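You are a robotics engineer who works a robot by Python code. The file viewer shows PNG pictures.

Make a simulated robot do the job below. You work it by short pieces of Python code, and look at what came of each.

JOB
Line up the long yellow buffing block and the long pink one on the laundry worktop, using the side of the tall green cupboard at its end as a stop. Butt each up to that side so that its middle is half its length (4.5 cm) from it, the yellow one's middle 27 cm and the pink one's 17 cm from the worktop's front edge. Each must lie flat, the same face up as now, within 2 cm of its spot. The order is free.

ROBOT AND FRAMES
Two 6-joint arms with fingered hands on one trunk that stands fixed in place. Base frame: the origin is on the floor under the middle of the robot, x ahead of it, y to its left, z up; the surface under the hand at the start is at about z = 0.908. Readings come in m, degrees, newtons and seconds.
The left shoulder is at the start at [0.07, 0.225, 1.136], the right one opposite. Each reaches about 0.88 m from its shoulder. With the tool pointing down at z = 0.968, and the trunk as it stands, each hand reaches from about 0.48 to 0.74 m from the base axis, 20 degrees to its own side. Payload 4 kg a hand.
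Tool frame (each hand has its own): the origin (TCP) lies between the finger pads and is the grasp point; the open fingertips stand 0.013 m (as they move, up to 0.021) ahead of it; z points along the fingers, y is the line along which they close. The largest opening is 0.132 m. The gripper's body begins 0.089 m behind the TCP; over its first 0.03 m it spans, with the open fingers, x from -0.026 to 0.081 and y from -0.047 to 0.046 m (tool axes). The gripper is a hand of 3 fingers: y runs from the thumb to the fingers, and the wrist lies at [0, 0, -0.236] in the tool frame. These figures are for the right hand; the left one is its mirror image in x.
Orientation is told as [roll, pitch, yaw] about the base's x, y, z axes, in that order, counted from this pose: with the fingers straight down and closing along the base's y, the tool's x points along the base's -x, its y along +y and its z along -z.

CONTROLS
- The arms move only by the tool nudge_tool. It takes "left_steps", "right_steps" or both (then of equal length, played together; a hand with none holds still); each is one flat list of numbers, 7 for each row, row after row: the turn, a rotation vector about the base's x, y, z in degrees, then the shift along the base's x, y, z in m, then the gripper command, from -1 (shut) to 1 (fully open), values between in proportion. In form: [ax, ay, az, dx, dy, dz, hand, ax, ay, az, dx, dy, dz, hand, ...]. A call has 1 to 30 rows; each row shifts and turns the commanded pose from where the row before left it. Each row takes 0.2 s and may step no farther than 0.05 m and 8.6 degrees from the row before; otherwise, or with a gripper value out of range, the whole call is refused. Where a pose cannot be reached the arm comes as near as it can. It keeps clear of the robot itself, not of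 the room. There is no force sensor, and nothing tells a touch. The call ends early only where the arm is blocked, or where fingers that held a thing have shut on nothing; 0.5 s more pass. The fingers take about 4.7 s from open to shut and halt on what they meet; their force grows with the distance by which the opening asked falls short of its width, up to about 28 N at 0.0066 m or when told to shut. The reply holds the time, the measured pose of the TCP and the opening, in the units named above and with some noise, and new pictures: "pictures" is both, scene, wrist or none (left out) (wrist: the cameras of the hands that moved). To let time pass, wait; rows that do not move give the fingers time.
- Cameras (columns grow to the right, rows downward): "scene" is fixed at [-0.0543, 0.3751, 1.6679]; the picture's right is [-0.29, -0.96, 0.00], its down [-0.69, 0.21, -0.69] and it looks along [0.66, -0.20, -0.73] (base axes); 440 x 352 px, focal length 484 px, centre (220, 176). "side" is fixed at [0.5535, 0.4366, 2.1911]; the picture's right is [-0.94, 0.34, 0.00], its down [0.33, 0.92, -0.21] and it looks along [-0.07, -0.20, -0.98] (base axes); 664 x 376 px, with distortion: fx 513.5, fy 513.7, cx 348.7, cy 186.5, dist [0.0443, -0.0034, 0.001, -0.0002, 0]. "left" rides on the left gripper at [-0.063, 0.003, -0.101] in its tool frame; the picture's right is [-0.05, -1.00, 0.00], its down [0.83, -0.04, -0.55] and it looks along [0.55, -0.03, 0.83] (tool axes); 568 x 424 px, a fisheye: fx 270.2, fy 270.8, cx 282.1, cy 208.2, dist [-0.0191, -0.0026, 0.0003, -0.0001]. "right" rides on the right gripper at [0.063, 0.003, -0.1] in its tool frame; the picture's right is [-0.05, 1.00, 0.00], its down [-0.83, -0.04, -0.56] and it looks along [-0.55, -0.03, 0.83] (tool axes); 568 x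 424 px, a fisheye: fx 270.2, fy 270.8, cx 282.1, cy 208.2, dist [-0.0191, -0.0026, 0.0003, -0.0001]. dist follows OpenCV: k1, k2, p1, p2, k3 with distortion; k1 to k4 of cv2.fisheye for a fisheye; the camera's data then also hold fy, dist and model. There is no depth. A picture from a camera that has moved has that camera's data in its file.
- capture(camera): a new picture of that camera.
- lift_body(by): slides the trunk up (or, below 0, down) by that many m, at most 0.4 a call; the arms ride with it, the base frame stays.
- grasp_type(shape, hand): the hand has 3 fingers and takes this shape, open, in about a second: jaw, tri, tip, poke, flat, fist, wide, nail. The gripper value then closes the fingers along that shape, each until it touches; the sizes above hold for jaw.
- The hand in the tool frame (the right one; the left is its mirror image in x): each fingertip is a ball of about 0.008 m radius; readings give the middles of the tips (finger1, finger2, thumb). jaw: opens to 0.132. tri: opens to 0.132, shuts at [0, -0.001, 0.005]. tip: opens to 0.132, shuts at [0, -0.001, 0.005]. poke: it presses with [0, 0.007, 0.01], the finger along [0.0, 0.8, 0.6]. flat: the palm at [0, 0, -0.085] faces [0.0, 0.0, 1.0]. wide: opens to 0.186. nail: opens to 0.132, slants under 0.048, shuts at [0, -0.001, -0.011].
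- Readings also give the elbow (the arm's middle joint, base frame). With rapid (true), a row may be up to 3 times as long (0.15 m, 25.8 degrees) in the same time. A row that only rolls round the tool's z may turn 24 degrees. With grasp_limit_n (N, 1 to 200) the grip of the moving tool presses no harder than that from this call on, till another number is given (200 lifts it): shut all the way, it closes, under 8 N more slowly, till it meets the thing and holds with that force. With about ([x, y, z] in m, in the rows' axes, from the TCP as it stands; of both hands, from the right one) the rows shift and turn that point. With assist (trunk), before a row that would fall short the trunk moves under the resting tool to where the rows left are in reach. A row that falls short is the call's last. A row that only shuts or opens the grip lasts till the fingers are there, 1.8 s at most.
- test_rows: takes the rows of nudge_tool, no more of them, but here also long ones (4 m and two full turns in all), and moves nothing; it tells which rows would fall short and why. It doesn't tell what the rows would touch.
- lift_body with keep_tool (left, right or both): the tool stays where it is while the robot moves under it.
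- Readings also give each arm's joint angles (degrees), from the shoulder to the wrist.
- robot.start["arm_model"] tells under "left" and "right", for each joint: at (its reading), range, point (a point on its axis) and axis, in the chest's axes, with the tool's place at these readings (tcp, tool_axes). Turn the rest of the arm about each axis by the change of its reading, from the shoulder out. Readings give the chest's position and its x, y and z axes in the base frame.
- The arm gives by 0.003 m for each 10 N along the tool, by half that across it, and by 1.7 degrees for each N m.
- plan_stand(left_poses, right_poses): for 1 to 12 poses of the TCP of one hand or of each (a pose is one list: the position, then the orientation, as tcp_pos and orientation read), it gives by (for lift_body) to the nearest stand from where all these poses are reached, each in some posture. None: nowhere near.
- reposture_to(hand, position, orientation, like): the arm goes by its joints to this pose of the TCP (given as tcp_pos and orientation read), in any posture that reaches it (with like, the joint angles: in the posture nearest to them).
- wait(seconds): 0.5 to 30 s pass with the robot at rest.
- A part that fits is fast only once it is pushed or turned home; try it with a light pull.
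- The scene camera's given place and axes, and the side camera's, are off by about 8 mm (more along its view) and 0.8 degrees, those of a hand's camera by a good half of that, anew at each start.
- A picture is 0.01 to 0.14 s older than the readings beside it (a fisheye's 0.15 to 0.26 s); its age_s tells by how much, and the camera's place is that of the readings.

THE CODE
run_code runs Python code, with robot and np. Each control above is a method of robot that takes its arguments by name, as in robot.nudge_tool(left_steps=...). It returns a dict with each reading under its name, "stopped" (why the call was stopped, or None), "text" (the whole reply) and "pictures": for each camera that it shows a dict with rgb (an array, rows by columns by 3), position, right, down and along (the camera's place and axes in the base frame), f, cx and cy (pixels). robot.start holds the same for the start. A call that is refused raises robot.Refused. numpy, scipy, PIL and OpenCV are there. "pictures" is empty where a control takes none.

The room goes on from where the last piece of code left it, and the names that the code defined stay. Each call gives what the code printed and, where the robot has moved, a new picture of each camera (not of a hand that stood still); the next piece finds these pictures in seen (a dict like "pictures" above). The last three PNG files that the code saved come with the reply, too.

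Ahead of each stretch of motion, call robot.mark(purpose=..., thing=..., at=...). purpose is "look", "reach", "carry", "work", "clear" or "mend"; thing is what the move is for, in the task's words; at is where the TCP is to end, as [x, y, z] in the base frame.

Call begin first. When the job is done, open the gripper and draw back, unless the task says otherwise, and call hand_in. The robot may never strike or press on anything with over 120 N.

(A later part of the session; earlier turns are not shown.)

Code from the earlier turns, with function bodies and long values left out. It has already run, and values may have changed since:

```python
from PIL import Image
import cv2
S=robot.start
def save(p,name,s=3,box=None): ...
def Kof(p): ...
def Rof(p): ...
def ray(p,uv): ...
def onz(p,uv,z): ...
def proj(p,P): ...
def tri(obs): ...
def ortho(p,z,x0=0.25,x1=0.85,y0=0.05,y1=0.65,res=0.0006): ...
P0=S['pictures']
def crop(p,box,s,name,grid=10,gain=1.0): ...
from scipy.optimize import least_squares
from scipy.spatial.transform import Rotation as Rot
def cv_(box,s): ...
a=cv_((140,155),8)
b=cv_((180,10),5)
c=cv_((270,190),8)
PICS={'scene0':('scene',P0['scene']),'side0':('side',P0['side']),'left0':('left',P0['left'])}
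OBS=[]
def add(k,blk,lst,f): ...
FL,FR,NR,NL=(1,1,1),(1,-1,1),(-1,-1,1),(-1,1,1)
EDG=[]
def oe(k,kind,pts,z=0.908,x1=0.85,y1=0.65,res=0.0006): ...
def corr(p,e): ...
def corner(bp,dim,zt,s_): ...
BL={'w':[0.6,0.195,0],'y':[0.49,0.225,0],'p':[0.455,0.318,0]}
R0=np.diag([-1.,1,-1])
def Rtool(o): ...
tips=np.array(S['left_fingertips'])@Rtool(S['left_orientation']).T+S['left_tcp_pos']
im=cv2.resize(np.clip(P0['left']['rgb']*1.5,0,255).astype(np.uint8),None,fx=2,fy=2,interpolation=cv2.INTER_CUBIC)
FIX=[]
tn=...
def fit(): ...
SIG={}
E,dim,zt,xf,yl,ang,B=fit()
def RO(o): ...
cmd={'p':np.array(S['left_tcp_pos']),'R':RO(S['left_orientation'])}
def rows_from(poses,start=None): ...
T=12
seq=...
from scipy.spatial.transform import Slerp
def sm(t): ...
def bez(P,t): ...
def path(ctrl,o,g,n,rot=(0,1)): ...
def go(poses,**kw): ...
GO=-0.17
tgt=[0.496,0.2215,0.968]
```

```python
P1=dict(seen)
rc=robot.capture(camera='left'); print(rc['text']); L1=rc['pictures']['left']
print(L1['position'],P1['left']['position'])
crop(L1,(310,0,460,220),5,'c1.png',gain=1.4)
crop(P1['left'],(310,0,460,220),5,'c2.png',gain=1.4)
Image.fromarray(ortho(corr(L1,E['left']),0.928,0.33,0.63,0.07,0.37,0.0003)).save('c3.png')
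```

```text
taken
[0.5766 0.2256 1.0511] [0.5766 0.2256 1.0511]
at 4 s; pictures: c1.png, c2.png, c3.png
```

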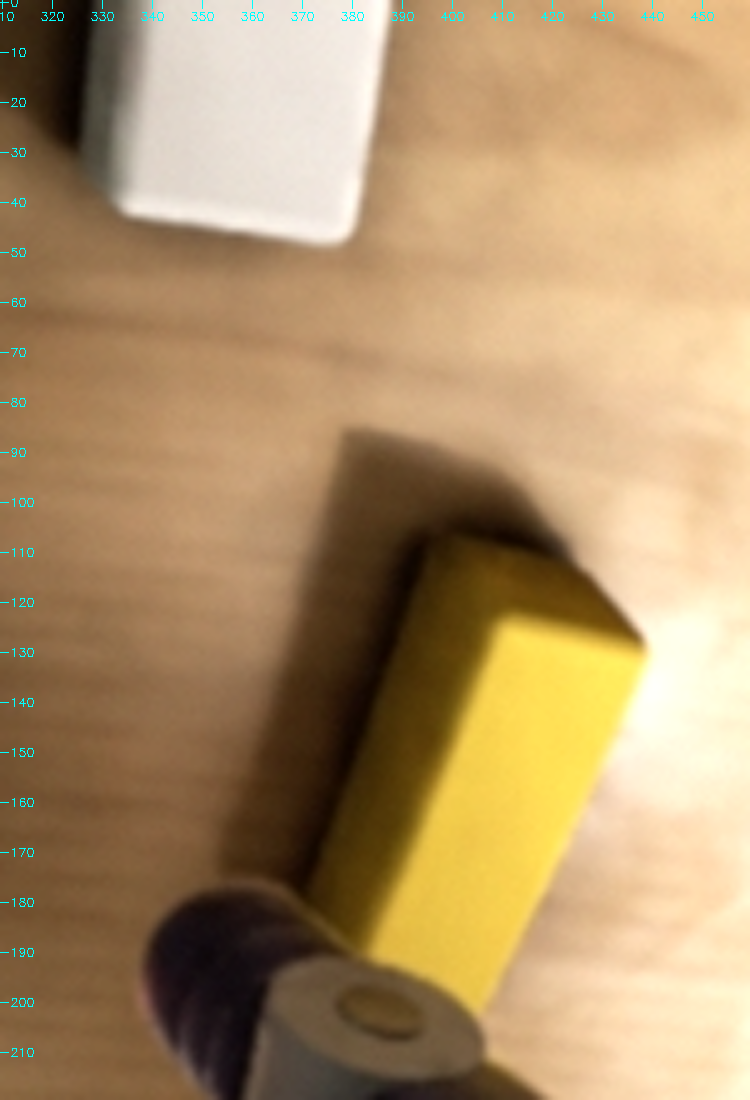

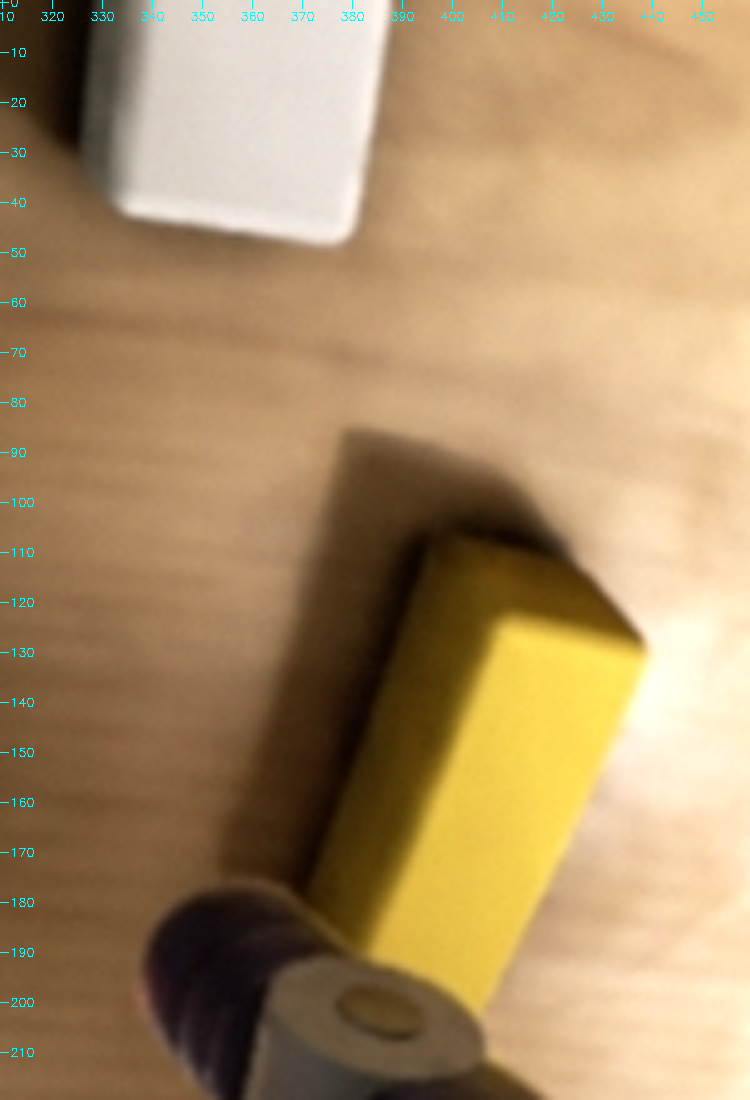

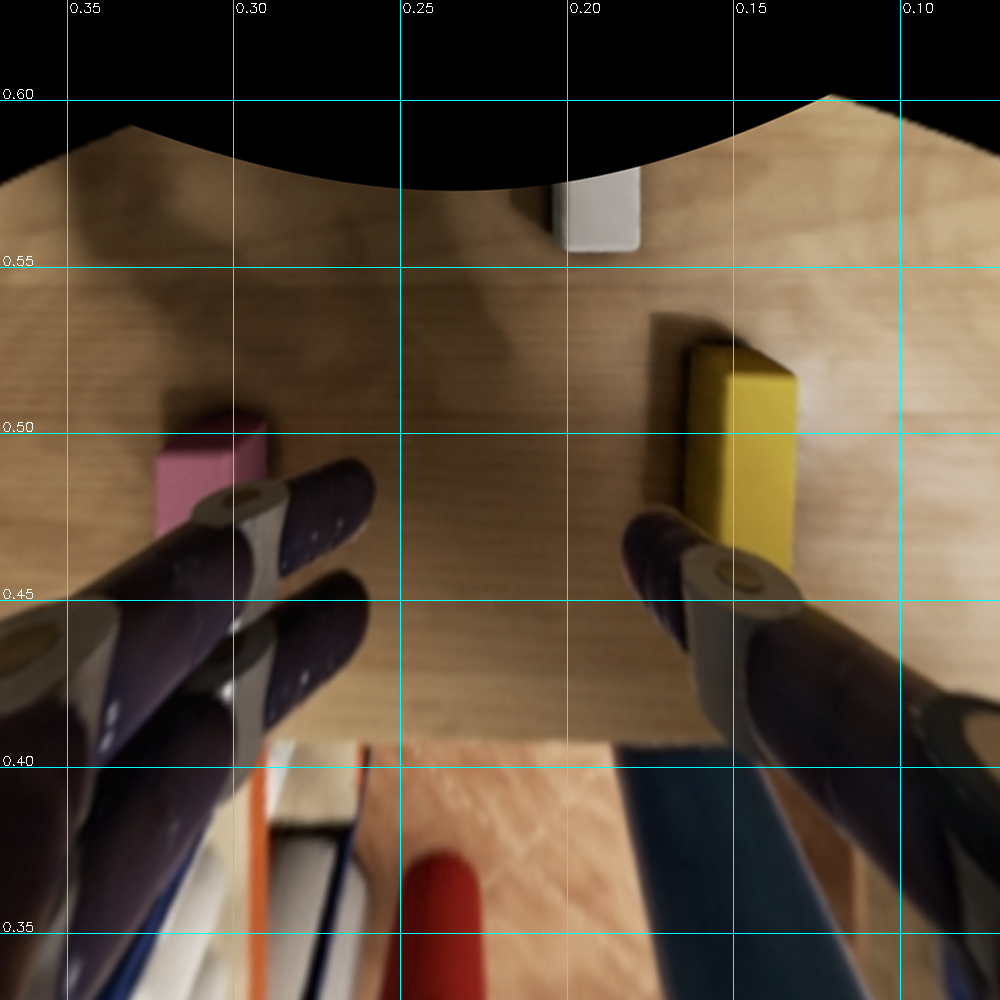

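```python
PICS['left1']=('left',L1); SIG['left1']=1.0
d=cv_((310,0),5)
BL['y2']=[0.473,0.143,0]
add('left1','y2',[(FL,(497,611)),(FR,(651,645)),((1,1,0),(429,527)),((1,-1,0),(562,553))],d)
add('left1','w',[(NL,(120,215)),(NR,(353,249))],d)
Lc=corr(L1,E['left'])
f=lambda cc,rr: proj(Lc,[0.63-rr*0.0003,0.37-cc*0.0003,0.928])[0]
add('left1','p',[(FL,(155,453)),(FR,(232,452)),((1,-1,0),(267,418))],f)
for px in [(400,741),(580,743),(700,744)]: EDG.append(('left1','F',f(*px)))
E,dim,zt,xf,yl,ang,B=fit()
def drawbox(im,p,bp,box,s,dz=0,col=(0,255,0)):
    import itertools
    cs=list(itertools.product([1,-1],[1,-1],[0,1]))
    for a_,b_ in itertools.combinations(cs,2):
        if sum(i!=j for i,j in zip(a_,b_))==1:
            A,Bq=corner(bp,dim,zt+dz,a_),corner(bp,dim,zt+dz,b_)
            uv=proj(p,np.linspace(A,Bq,10)); pts=((uv-np.array(box[:2])+0.5)*s).round().astype(np.int32)
            cv2.polylines(im,[pts],False,col,1)
box=(310,0,460,220); im=crop(L1,box,5,None,gain=1.2)
for n in ['y2','w']: drawbox(im,corr(L1,E['left']),B[n],box,5)
Image.fromarray(im).save('c1.png')
Rr=robot.capture(camera='right')['pictures']['right']
box=(420,10,568,200); im=crop(Rr,box,5,None)
for n in ['y2','w']: drawbox(im,Rr,B[n],box,5)
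Image.fromarray(im).save('c2.png')
```

```text
rms 0.7 dim [0.0893 0.0232 0.0214] zt 0.9051 xf 0.3771 yl 0.4614 ang -0.22 sd [0.0005 0.0003 0.0006 0.0012 0.0017 0.0016 0.0058 0.0008 0.0009 0.008 ]
w [0.5989 0.1888] 0.0
y [0.4894 0.2203] -0.2
p [0.449  0.3128] -0.3
y2 [0.4729 0.1422] -1.6
scene [0.0072 0.0044 0.0105] [ 0.61 -0.42  0.16]
side [ 0.0023 -0.0042 -0.0075] [-0.41 -0.03 -0.29]
left [ 0.0019  0.0023 -0.0001] [-0.09 -0.17 -0.63]
at 4 s; pictures: c1.png, c2.png
```

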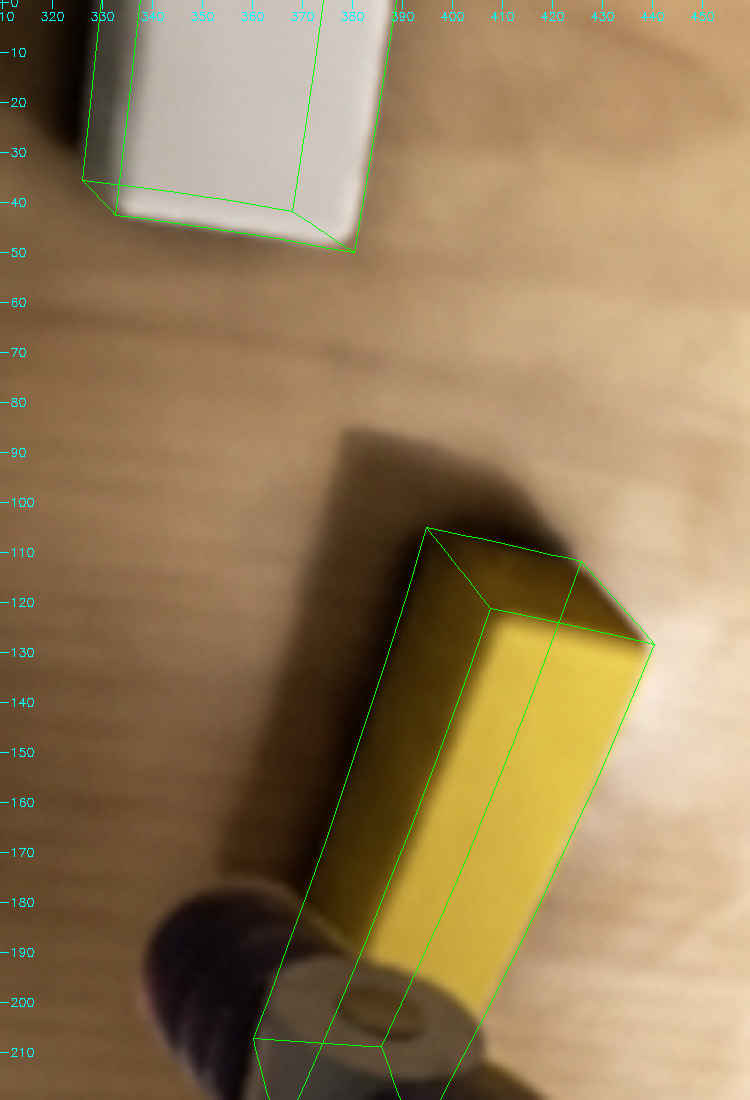

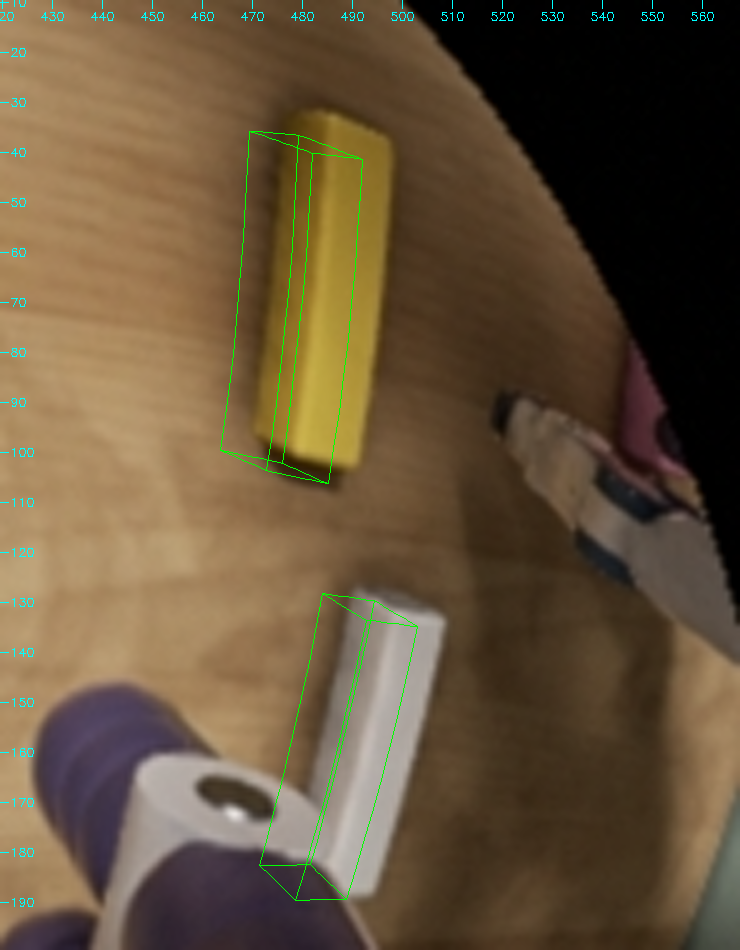

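```python
robot.mark(purpose='reach',thing='long yellow buffing block',at=[0.479,0.142,0.925])
r=go(path([[0.481,0.142,0.972],[0.480,0.1415,0.954]],[0,T,-1.5],GO,7))
```

```text
stopped None
  time 5.4
  left_tcp_pos [0.4777, 0.1438, 0.9574]
  left_orientation [0.1, 12.3, -1.2]
  left_grip_width 0.0542
  left_fingertips [[-0.0119, 0.0344, 0.005], [0.0122, 0.0357, 0.0052], [0.0001, -0.0359, 0.0032]]
  left_joint angles [150.0, -16.6, 0.0, 102.1, 18.0, -59.6, 85.0]
  left_elbow [0.2524, 0.1321, 1.3893]
at 5 s; pictures: scene, left, side
```

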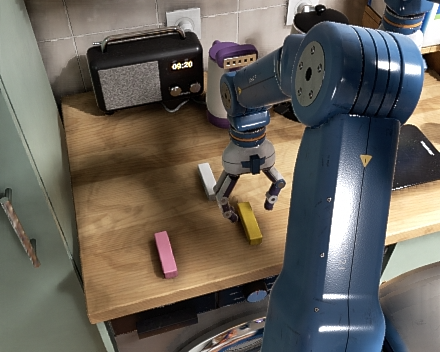

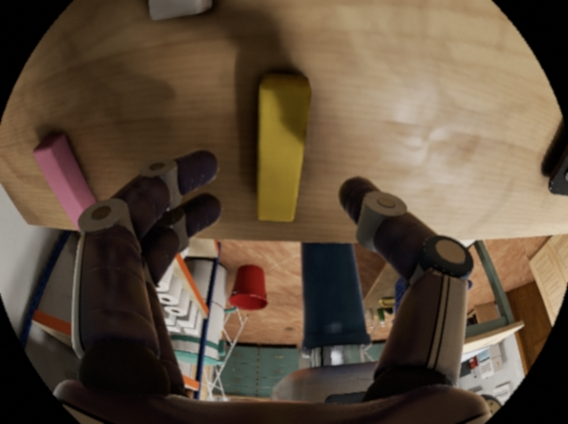

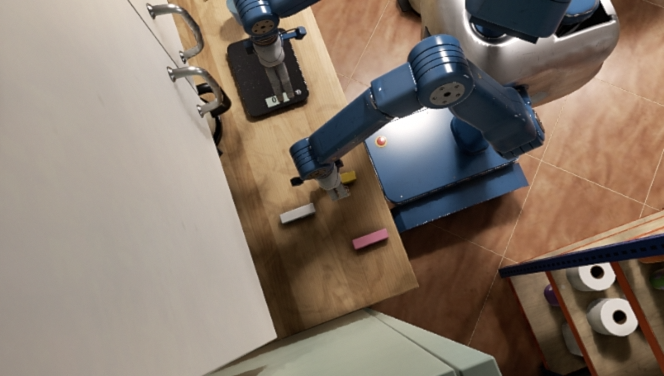

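```python
print(r['text'])
P2=dict(seen); L2=robot.capture(camera='left')['pictures']['left']
# camera-in-tool transform from the start
Rt0=Rtool(S['left_orientation']); cam_t=(P0['left']['position']-np.array(S['left_tcp_pos']))@Rt0; cam_R=Rof(P0['left'])@Rt0
def tool_from(p):
    Rt=Rof(p).T@cam_R; return p['position']-Rt@cam_t, Rt
for p in (L1,P2['left'],L2):
    t,Rt=tool_from(p); print(t.round(4),Rot.from_matrix(Rt@R0).as_euler('xyz',degrees=True).round(2))
crop(L2,(220,55,360,255),5,'c1.png',gain=1.5)
crop(P2['scene'],(190,150,300,260),8,'c2.png',gain=1.1)
```

```text
time: 5.4
left_tcp_pos: [0.4777, 0.1438, 0.9574]
left_orientation: [0.1, 12.3, -1.2]
left_grip_width: 0.0542
left_shape: jaw
left_fingertips: [[-0.0119, 0.0344, 0.005], [0.0122, 0.0357, 0.0052], [0.0001, -0.0359, 0.0032]]
left_joint angles: [150.0, -16.6, 0.0, 102.1, 18.0, -59.6, 85.0]
left_elbow: [0.2524, 0.1321, 1.3893]
right_tcp_pos: [0.5331, -0.1091, 1.1118]
right_orientation: [-0.1, 0.0, -0.5]
right_grip_width: 0.132
right_shape: jaw
right_fingertips: [[0.0124, 0.0739, 0.0053], [-0.0129, 0.074, 0.0049], [0.0001, -0.0745, 0.0029]]
right_joint angles: [161.8, -18.4, 0.0, 87.7, 18.1, -72.9, -88.8]
right_elbow: [0.1945, -0.1228, 1.4176]
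left joints allow a turn about the tool's z of: [0.0, -80.0]
trunk travel left (down, up): [-0.669, 0.171]
chest position: [0.0221, -0.002, 1.1349]
chest axes: [[0.9998, 0.0, -0.0191], [0.0, 1.0, 0.0001], [0.0191, -0.0001, 0.9998]]
[0.4938 0.2213 0.9653] [ 0.18 11.91  0.1 ]
[0.4792 0.1435 0.9586] [ 1.000e-02  1.219e+01 -1.210e+00]
[0.4792 0.1435 0.9586] [ 1.000e-02  1.219e+01 -1.210e+00]
at 5 s; pictures: c1.png, c2.png
```

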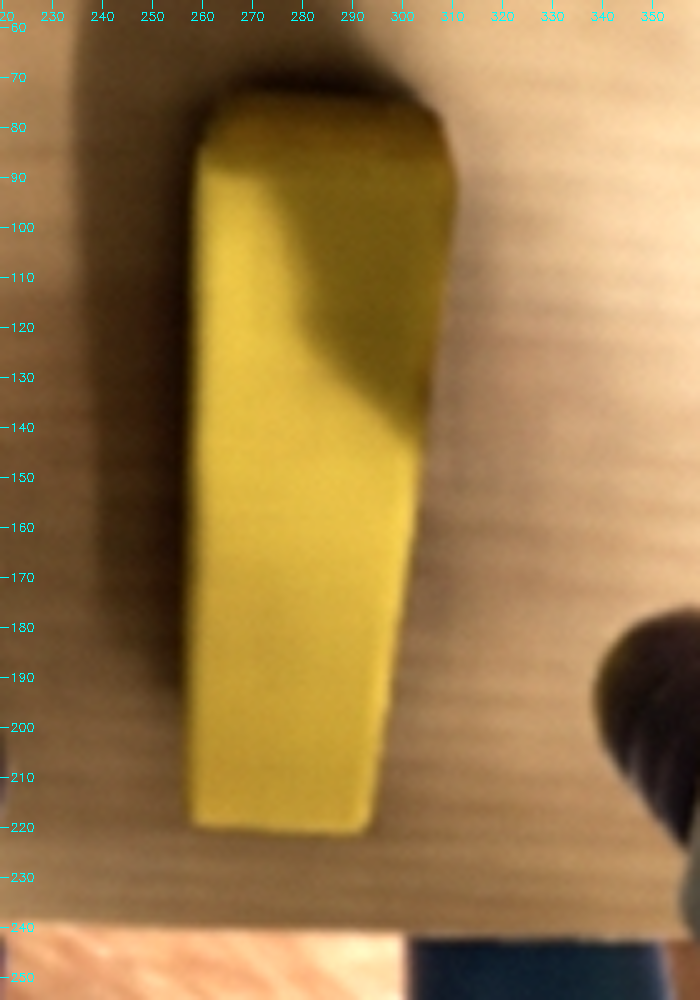

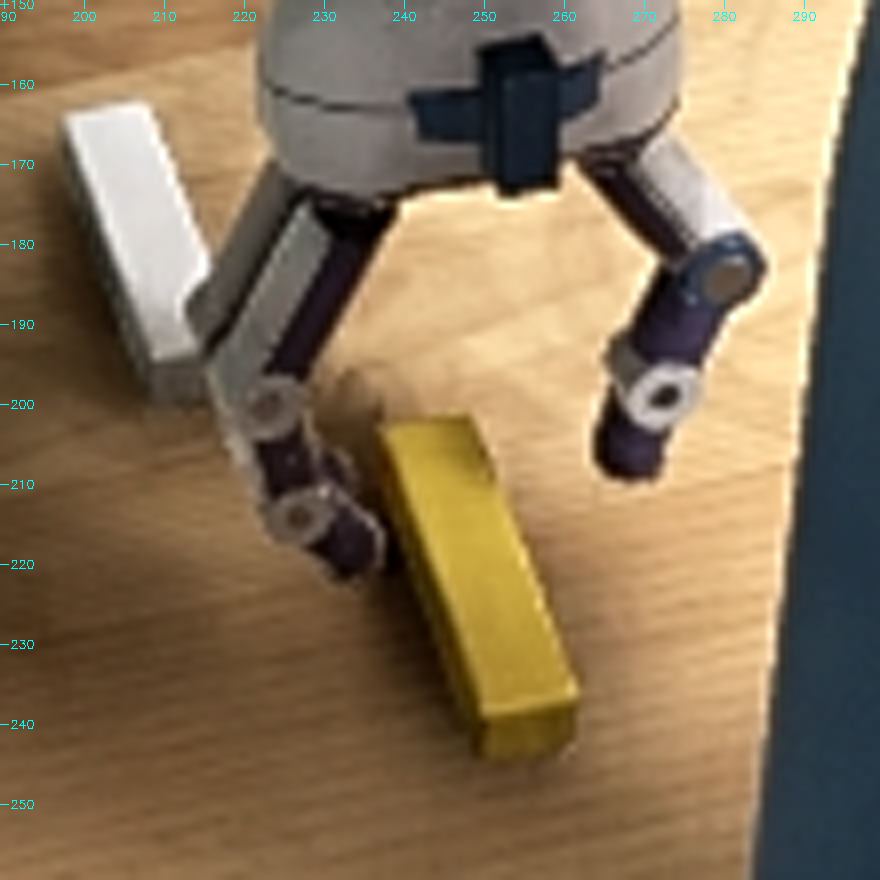

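```python
PICS['left2']=('left',L2); SIG['left2']=1.0
d=cv_((220,55),5)
add('left2','y2',[(FL,(196,168)),(FR,(459,176)),(NR,(369,834)),(NL,(189,827)),((1,1,0),(215,93)),((1,-1,0),(440,100))],d)
for px in [(20,922),(300,932),(600,940)]: EDG.append(('left2','F',d(*px)))
d=cv_((190,150),8)
add('scene0','y2',[(FL,(380,426)),(FR,(472,414)),(NR,(581,694)),(NL,(482,712)),((-1,1,0),(477,762)),((-1,-1,0),(574,747))],d)
E,dim,zt,xf,yl,ang,B=fit()
t,Rt=tool_from(L2); Lc=corr(L2,E['left'])
d=cv_((220,55),5)
for z in (0.926,0.929,0.932):
    X=onz(Lc,[d(196,168),d(459,176),d(369,834),d(189,827)],z); print(z,X.mean(0).round(4),np.linalg.norm(X[:2].mean(0)-X[2:].mean(0)).round(4),np.linalg.norm(X[0]-X[1]).round(4))
print(cam_t)
seq=[([0.48,0.141,0.922],RO([0,T,-1.5]),GO),([0.48,0.15,0.98],RO([0,T,-1.5]),GO),([0.648,0.39,0.96],RO([0,T,-90]),GO),([0.648,0.415,0.924],RO([0,T,-90]),GO)]
print(robot.test_rows(left_steps=rows_from(seq))['text'])
```

```text
rms 0.73 dim [0.089  0.0233 0.0217] zt 0.9060 xf 0.3785 yl 0.4605 ang -0.42 sd [0.0004 0.0003 0.0005 0.001  0.0015 0.0014 0.0046 0.0008 0.0008 0.0071]
w [0.5988 0.1887] -0.2
y [0.4898 0.2204] -0.3
p [0.4499 0.3127] -0.6
y2 [0.4729 0.1438] -2.7
scene [0.007  0.004  0.0118] [ 0.59 -0.45 -0.07]
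side [ 0.0021 -0.0044 -0.0055] [-0.39 -0.03 -0.48]
left [ 0.0021  0.0024 -0.    ] [-0.1  -0.08 -0.77]
0.926 [0.4708 0.1439 0.926 ] 0.0909 0.0243
0.929 [0.4731 0.1439 0.929 ] 0.0887 0.0236
0.932 [0.4753 0.1439 0.932 ] 0.0864 0.023
[-0.0633  0.0045 -0.101 ]
left hand would fall short: row 1 (row 1: the arm would meet the robot's body; short by 0.032 m and 0.0 degrees; another posture of the arm reaches the last pose; with assist the robot looks for a place from which the rows are in reach)
left fingertips at the last pose, as now bent (base frame): [[0.682, 0.408, 0.921], [0.682, 0.431, 0.926], [0.611, 0.419, 0.925]]
at 5 s; pictures: scene, side
```

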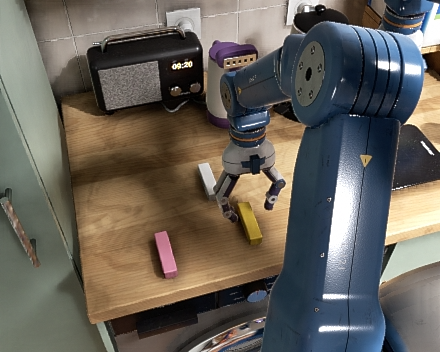

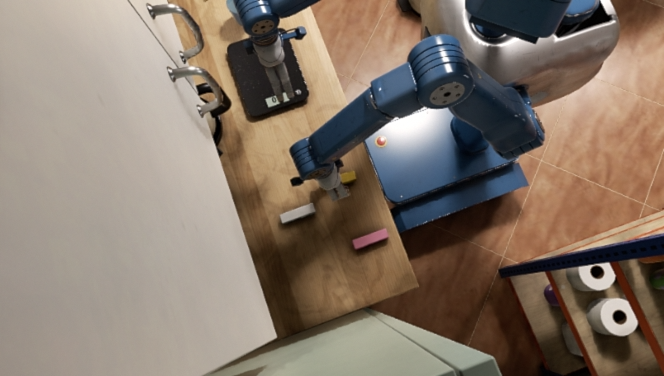

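```python
cur=(np.array([0.4785,0.1436,0.958]),RO([0,12.2,-1.2]))
for x,o in [(0.48,[0,12,-2]),(0.485,[0,12,-2]),(0.48,[0,15,-2]),(0.48,[0,18,-2]),(0.485,[0,18,-2]),(0.48,[-2,12,-2]),(0.48,[-2,15,-2]),(0.48,[-3,12,-2]),(0.48,[-4,12,-2])]:
    t=robot.test_rows(left_steps=rows_from([([x,0.144,0.923],RO(o),GO)],cur))['text']
    print(x,o,t.split('\n')[0][:170])
print(robot.plan_stand(left_poses=[[0.48,0.144,0.922,0,12,-2],[0.648,0.41,0.923,0,12,-90],[0.457,0.313,0.923,0,12,0],[0.548,0.41,0.923,0,12,-90]])['text'])
```

```text
0.48 [0, 12, -2] left hand would fall short: row 1 (row 1: the arm would meet the robot's body; short by 0.035 m and 1.0 degrees; the last pose is in reach with the trunk moved by -0.05 m
0.485 [0, 12, -2] left hand would fall short: row 1 (row 1: the arm would meet the robot's body; short by 0.035 m and 1.0 degrees; the last pose is in reach with the trunk moved by -0.05 m
0.48 [0, 15, -2] left hand would fall short: row 1 (row 1: the arm would meet the robot's body; short by 0.035 m and 3.0 degrees; another posture of the arm reaches the last pose; with as
0.48 [0, 18, -2] every row is in reach
0.485 [0, 18, -2] every row is in reach
0.48 [-2, 12, -2] every row is in reach
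0.48 [-2, 15, -2] every row is in reach
0.48 [-3, 12, -2] every row is in reach
0.48 [-4, 12, -2] every row is in reach
by: 0.1
at 5 s; pictures: scene, side
```

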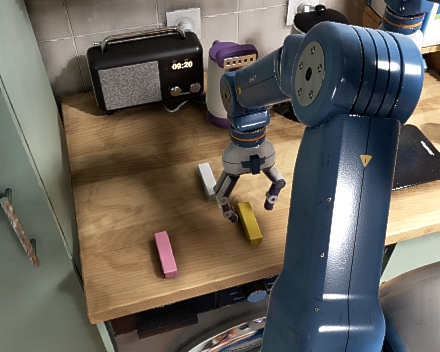

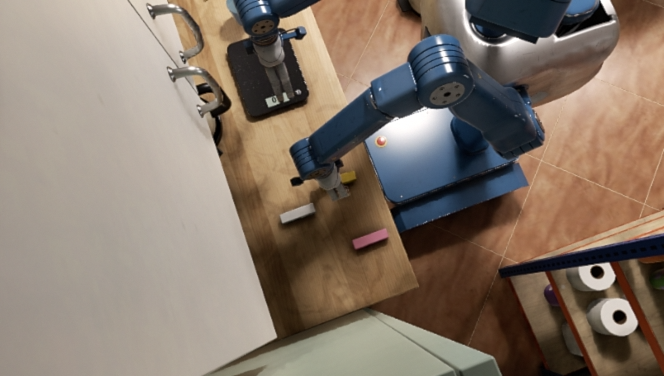

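```python
cmd['p'],cmd['R']=cur
OY=[-2.2,14,-2.6]
ps=path([[0.481,0.144,0.9238]],OY,GO,5,rot=(0,0.6))
t=robot.test_rows(left_steps=rows_from(ps))['text']; print(t)
if t.startswith('every'):
    robot.mark(purpose='reach',thing='long yellow buffing block',at=[0.481,0.144,0.9238])
    r=go(ps+[(ps[-1][0],ps[-1][1],-1)],grasp_limit_n=8)
```

```text
every row is in reach
left fingertips at the last pose, as now bent (base frame): [[0.493, 0.179, 0.915], [0.47, 0.18, 0.921], [0.479, 0.109, 0.922]]
stopped None
  time 8.7
  left_tcp_pos [0.4832, 0.1452, 0.9261]
  left_orientation [-1.6, 13.6, -2.4]
  left_grip_width 0.025
  left_fingertips [[-0.0119, 0.0291, 0.004], [0.0123, 0.021, 0.0053], [0.0001, -0.0155, 0.0042]]
  left_joint angles [144.8, -15.0, 0.0, 101.1, 17.8, -56.7, 83.6]
  left_elbow [0.2736, 0.1416, 1.3746]
at 9 s; pictures: scene, left, side
```

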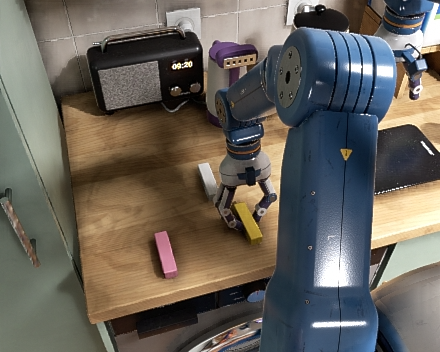

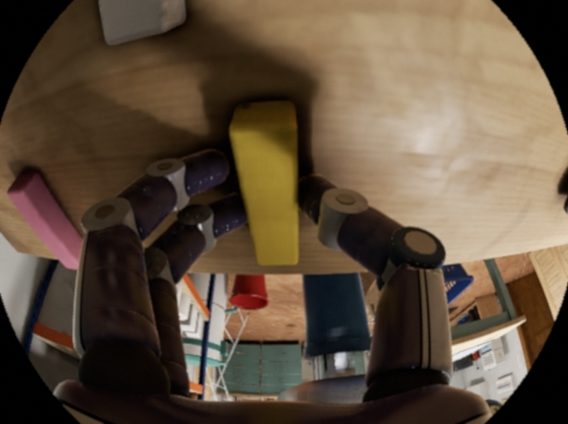

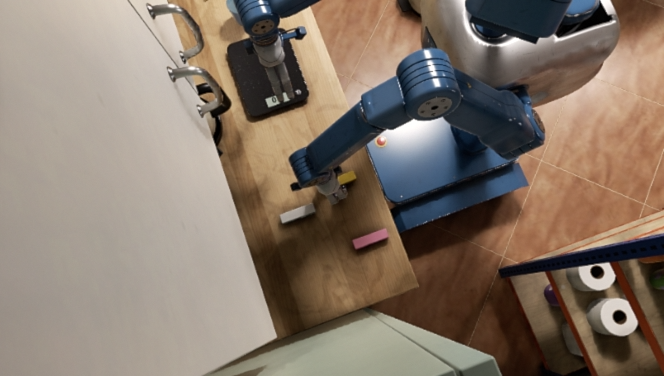

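```python
P3=dict(seen); L3=P3['left']
t,Rt=tool_from(L3); print(t.round(4),Rot.from_matrix(Rt@R0).as_euler('xyz',degrees=True).round(2))
print((np.array(r['left_fingertips'])@Rt.T+t).round(4))
crop(L3,(160,80,380,290),5,'c1.png',gain=2.0)
crop(P3['scene'],(190,160,300,260),8,'c2.png',gain=1.2)
Image.fromarray(ortho(corr(L3,E['left']),0.929,0.40,0.56,0.07,0.23,0.0002)).save('c3.png')
```

```text
[0.482  0.1445 0.9244] [-1.65 13.35 -2.45]
[[0.4937 0.173  0.917 ]
 [0.4696 0.1659 0.9215]
 [0.4804 0.129  0.9208]]
at 9 s; pictures: c1.png, c2.png, c3.png
```

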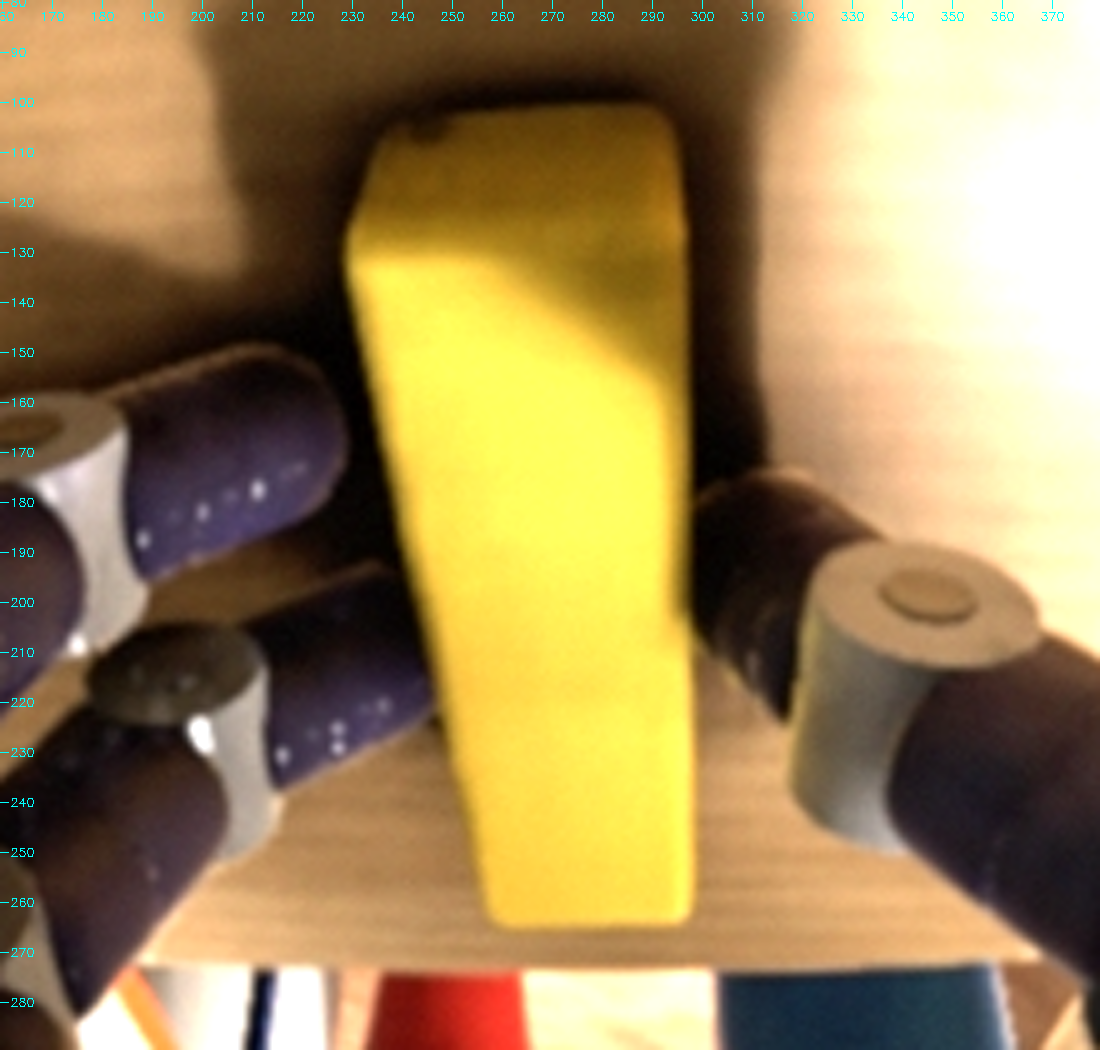

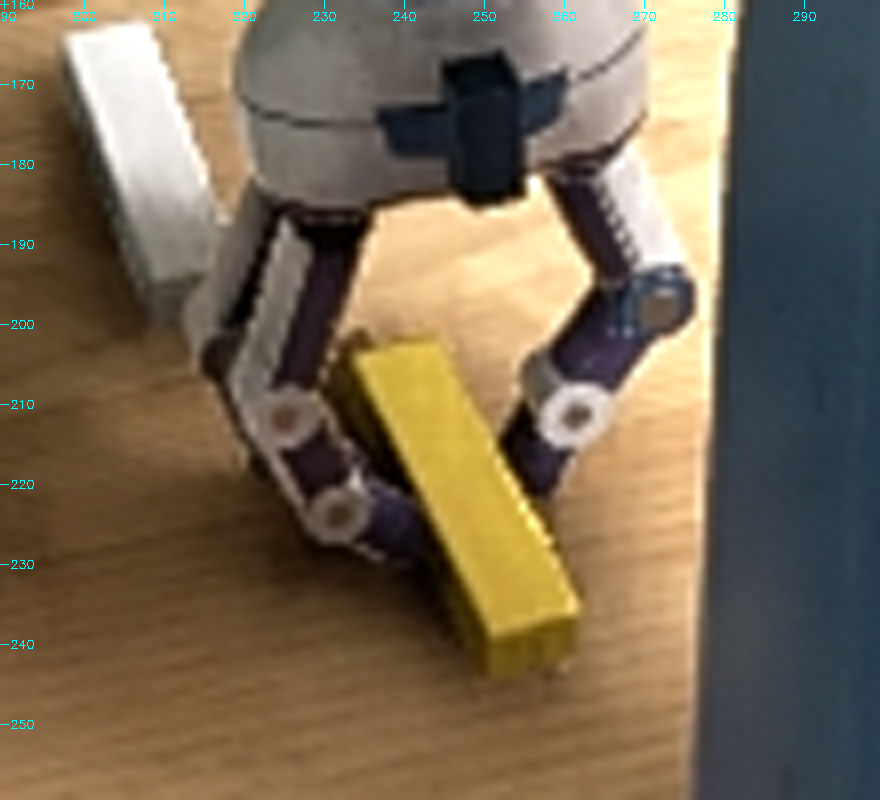

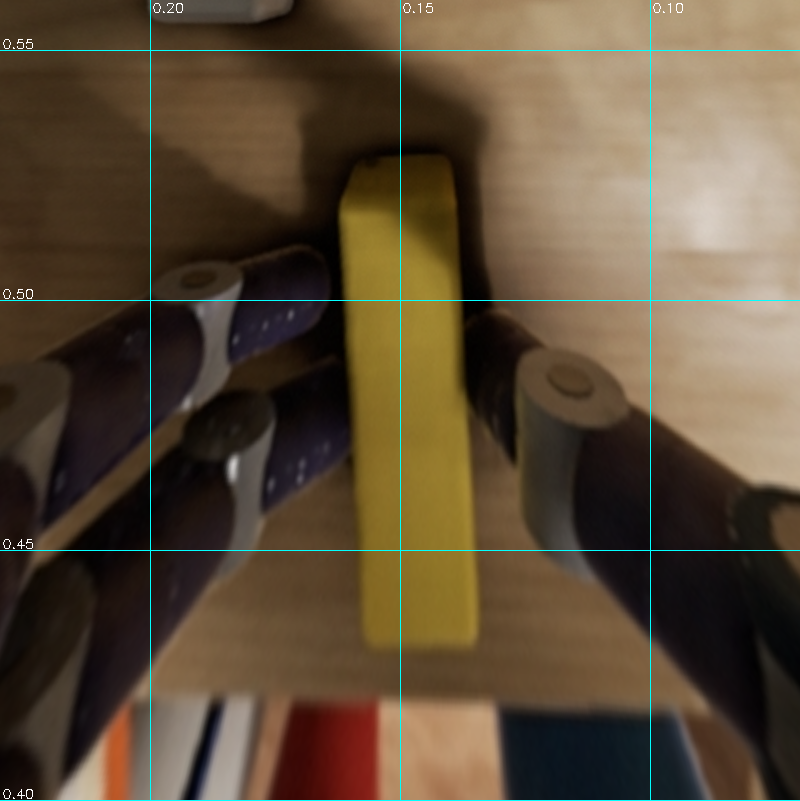

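```python
robot.mark(purpose='carry',thing='long yellow buffing block',at=[0.648,0.41,0.926])
p=cmd['p'].copy(); R=cmd['R']
r=go([(p+[0,0,dz],R,-1) for dz in (0.0015,0.0025,0.003,0.0035,0.004)])
```

```text
stopped None
  time 9.8
  left_tcp_pos [0.4815, 0.1449, 0.9274]
  left_orientation [-2.1, 13.8, -2.5]
  left_grip_width 0.0251
  left_fingertips [[-0.0128, 0.0288, 0.0039], [0.0116, 0.02, 0.0049], [0.0004, -0.016, 0.0035]]
  left_joint angles [145.0, -14.6, 0.0, 101.1, 18.0, -57.1, 83.3]
  left_elbow [0.2741, 0.145, 1.3761]
at 10 s; pictures: scene, side
```

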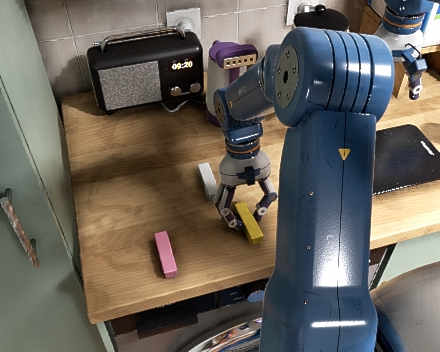

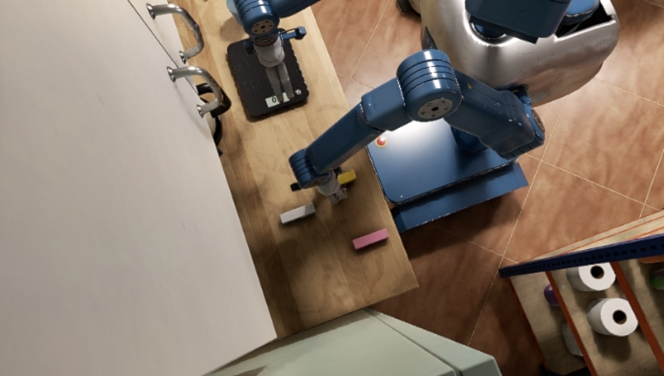

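```python
L4=robot.capture(camera='left')['pictures']['left']
t,Rt=tool_from(L4); print(t.round(4),Rot.from_matrix(Rt@R0).as_euler('xyz',degrees=True).round(2))
crop(L4,(160,80,380,290),5,'c1.png',gain=2.0)
crop(seen['scene'],(190,160,300,260),8,'c2.png',gain=1.2)
Rr=robot.capture(camera='right')['pictures']['right']
crop(Rr,(440,10,568,150),7,'c3.png',gain=1.3)
print(r['text'])
```

```text
[0.4822 0.1435 0.9261] [-2.13 13.67 -2.49]
time: 9.8
left_tcp_pos: [0.4815, 0.1449, 0.9274]
left_orientation: [-2.1, 13.8, -2.5]
left_grip_width: 0.0251
left_shape: jaw
left_fingertips: [[-0.0128, 0.0288, 0.0039], [0.0116, 0.02, 0.0049], [0.0004, -0.016, 0.0035]]
left_joint angles: [145.0, -14.6, 0.0, 101.1, 18.0, -57.1, 83.3]
left_elbow: [0.2741, 0.145, 1.3761]
right_tcp_pos: [0.5332, -0.1091, 1.1119]
right_orientation: [-0.1, 0.0, -0.5]
right_grip_width: 0.132
right_shape: jaw
right_fingertips: [[0.0124, 0.0739, 0.0053], [-0.0129, 0.074, 0.0049], [0.0001, -0.0745, 0.0029]]
right_joint angles: [161.8, -18.4, 0.0, 87.7, 18.1, -72.9, -88.7]
right_elbow: [0.1945, -0.1228, 1.4176]
left joints allow a turn about the tool's z of: [250.0, -80.0]
trunk travel left (down, up): [-0.669, 0.171]
chest position: [0.0223, -0.002, 1.1349]
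chest axes: [[0.9998, 0.0, -0.0192], [0.0, 1.0, 0.0001], [0.0192, -0.0001, 0.9998]]
at 10 s; pictures: c1.png, c2.png, c3.png
```

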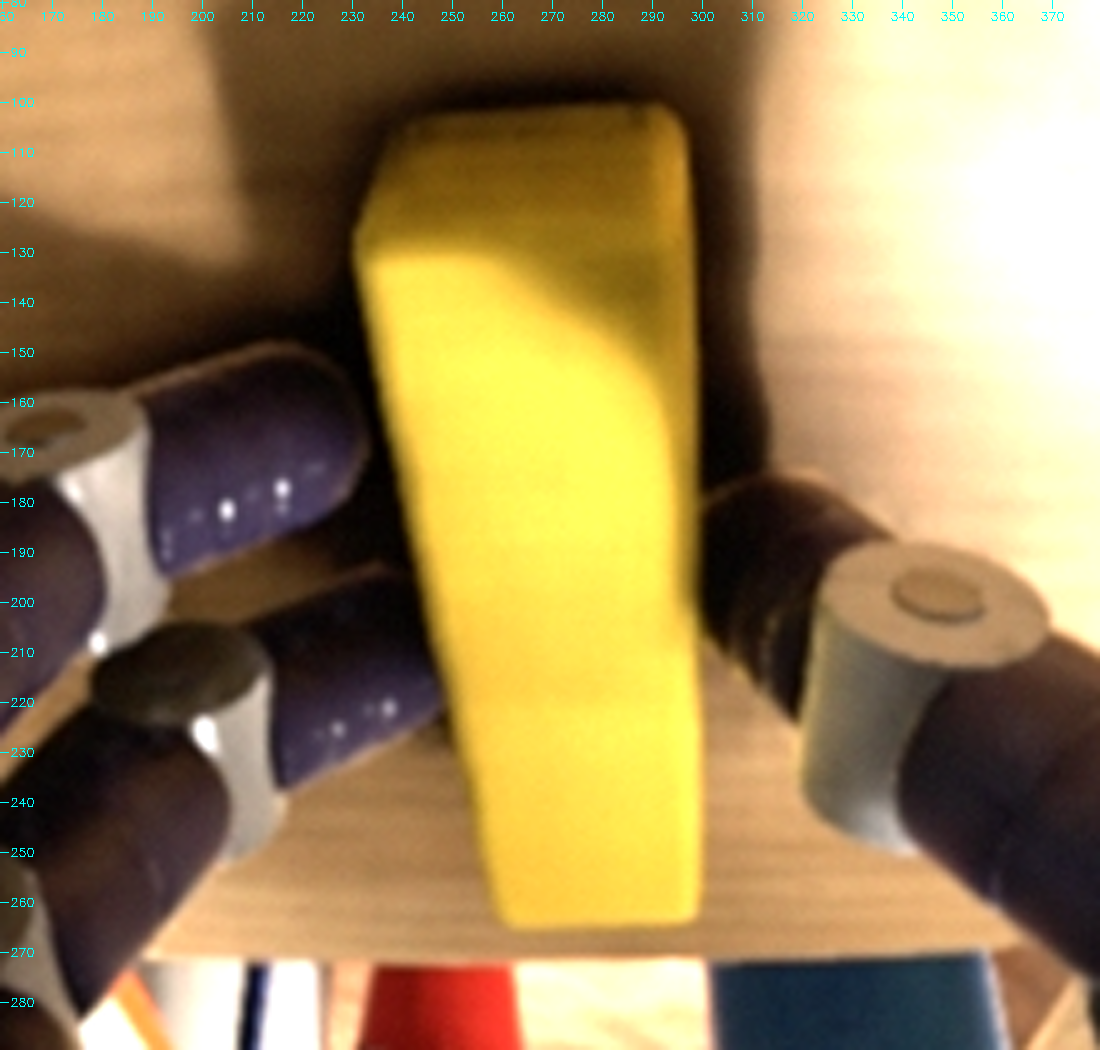

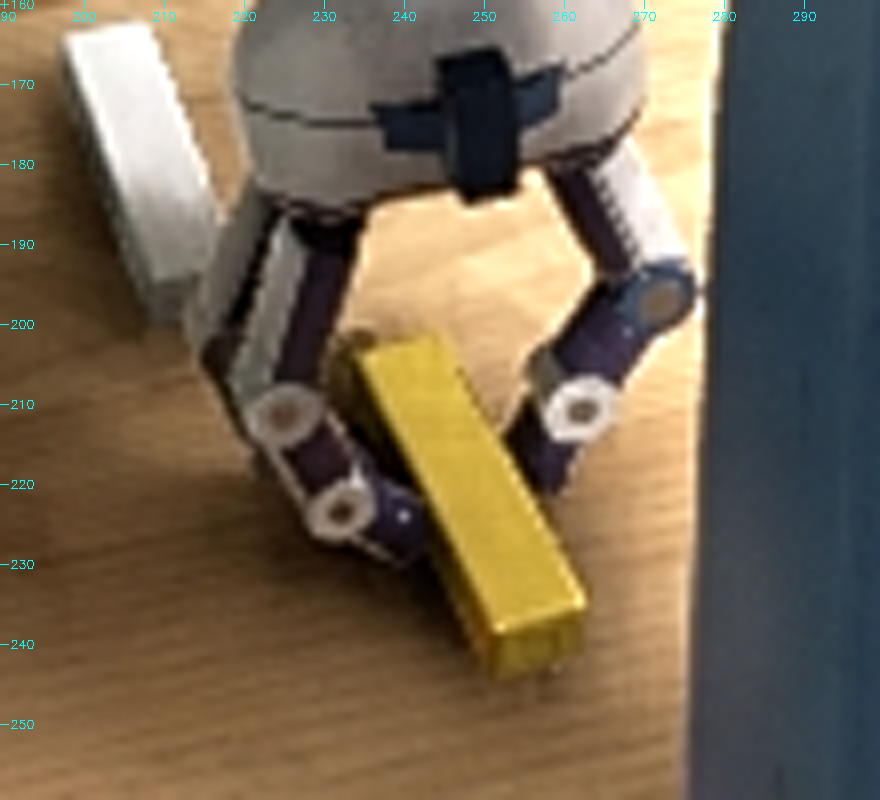

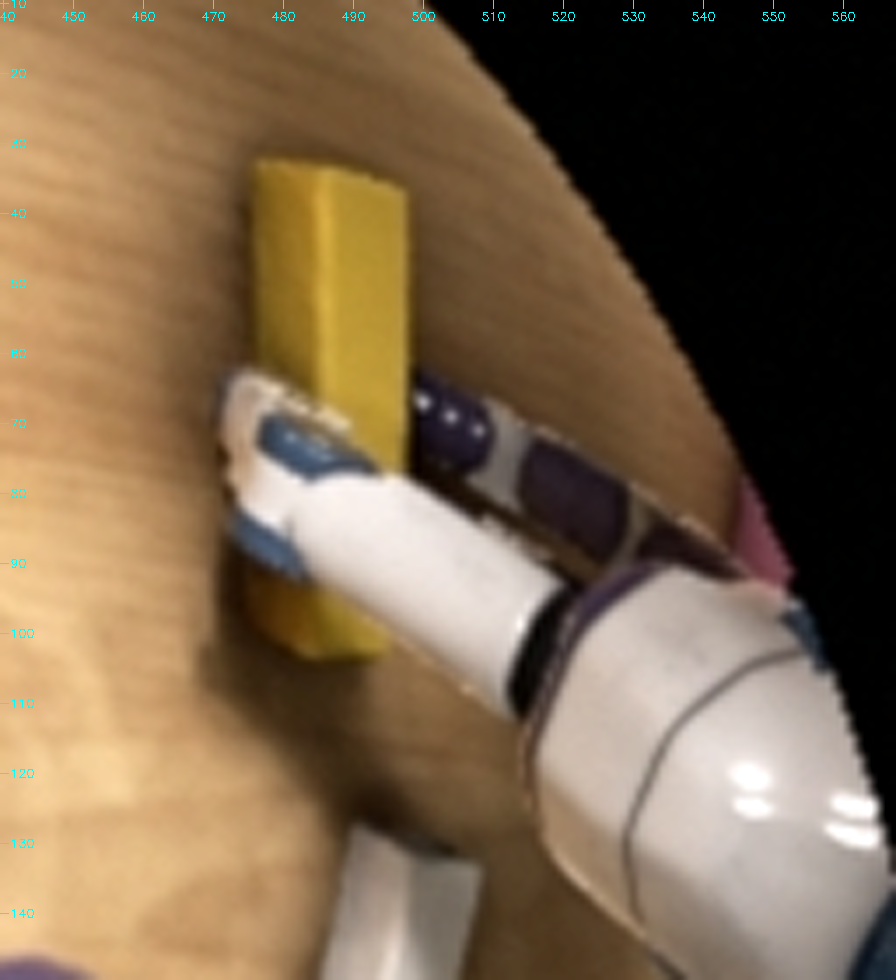

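```python
r=go(path([cmd['p']+[0.0,0.006,0.014]],OY,-1,5),pictures='wrist')
L5=r['pictures']['left']
crop(L5,(160,80,380,290),5,'c1.png',gain=2.0)
```

```text
stopped None
  time 11.1
  left_tcp_pos [0.4833, 0.1512, 0.9421]
  left_orientation [-2.2, 13.7, -2.5]
  left_grip_width 0.0251
  left_fingertips [[-0.0128, 0.0288, 0.0039], [0.0116, 0.02, 0.0049], [0.0004, -0.016, 0.0035]]
  left_joint angles [146.7, -13.4, 0.0, 101.1, 16.5, -58.8, 83.7]
  left_elbow [0.2693, 0.1487, 1.3827]
at 11 s; pictures: scene, left, side, c1.png
```

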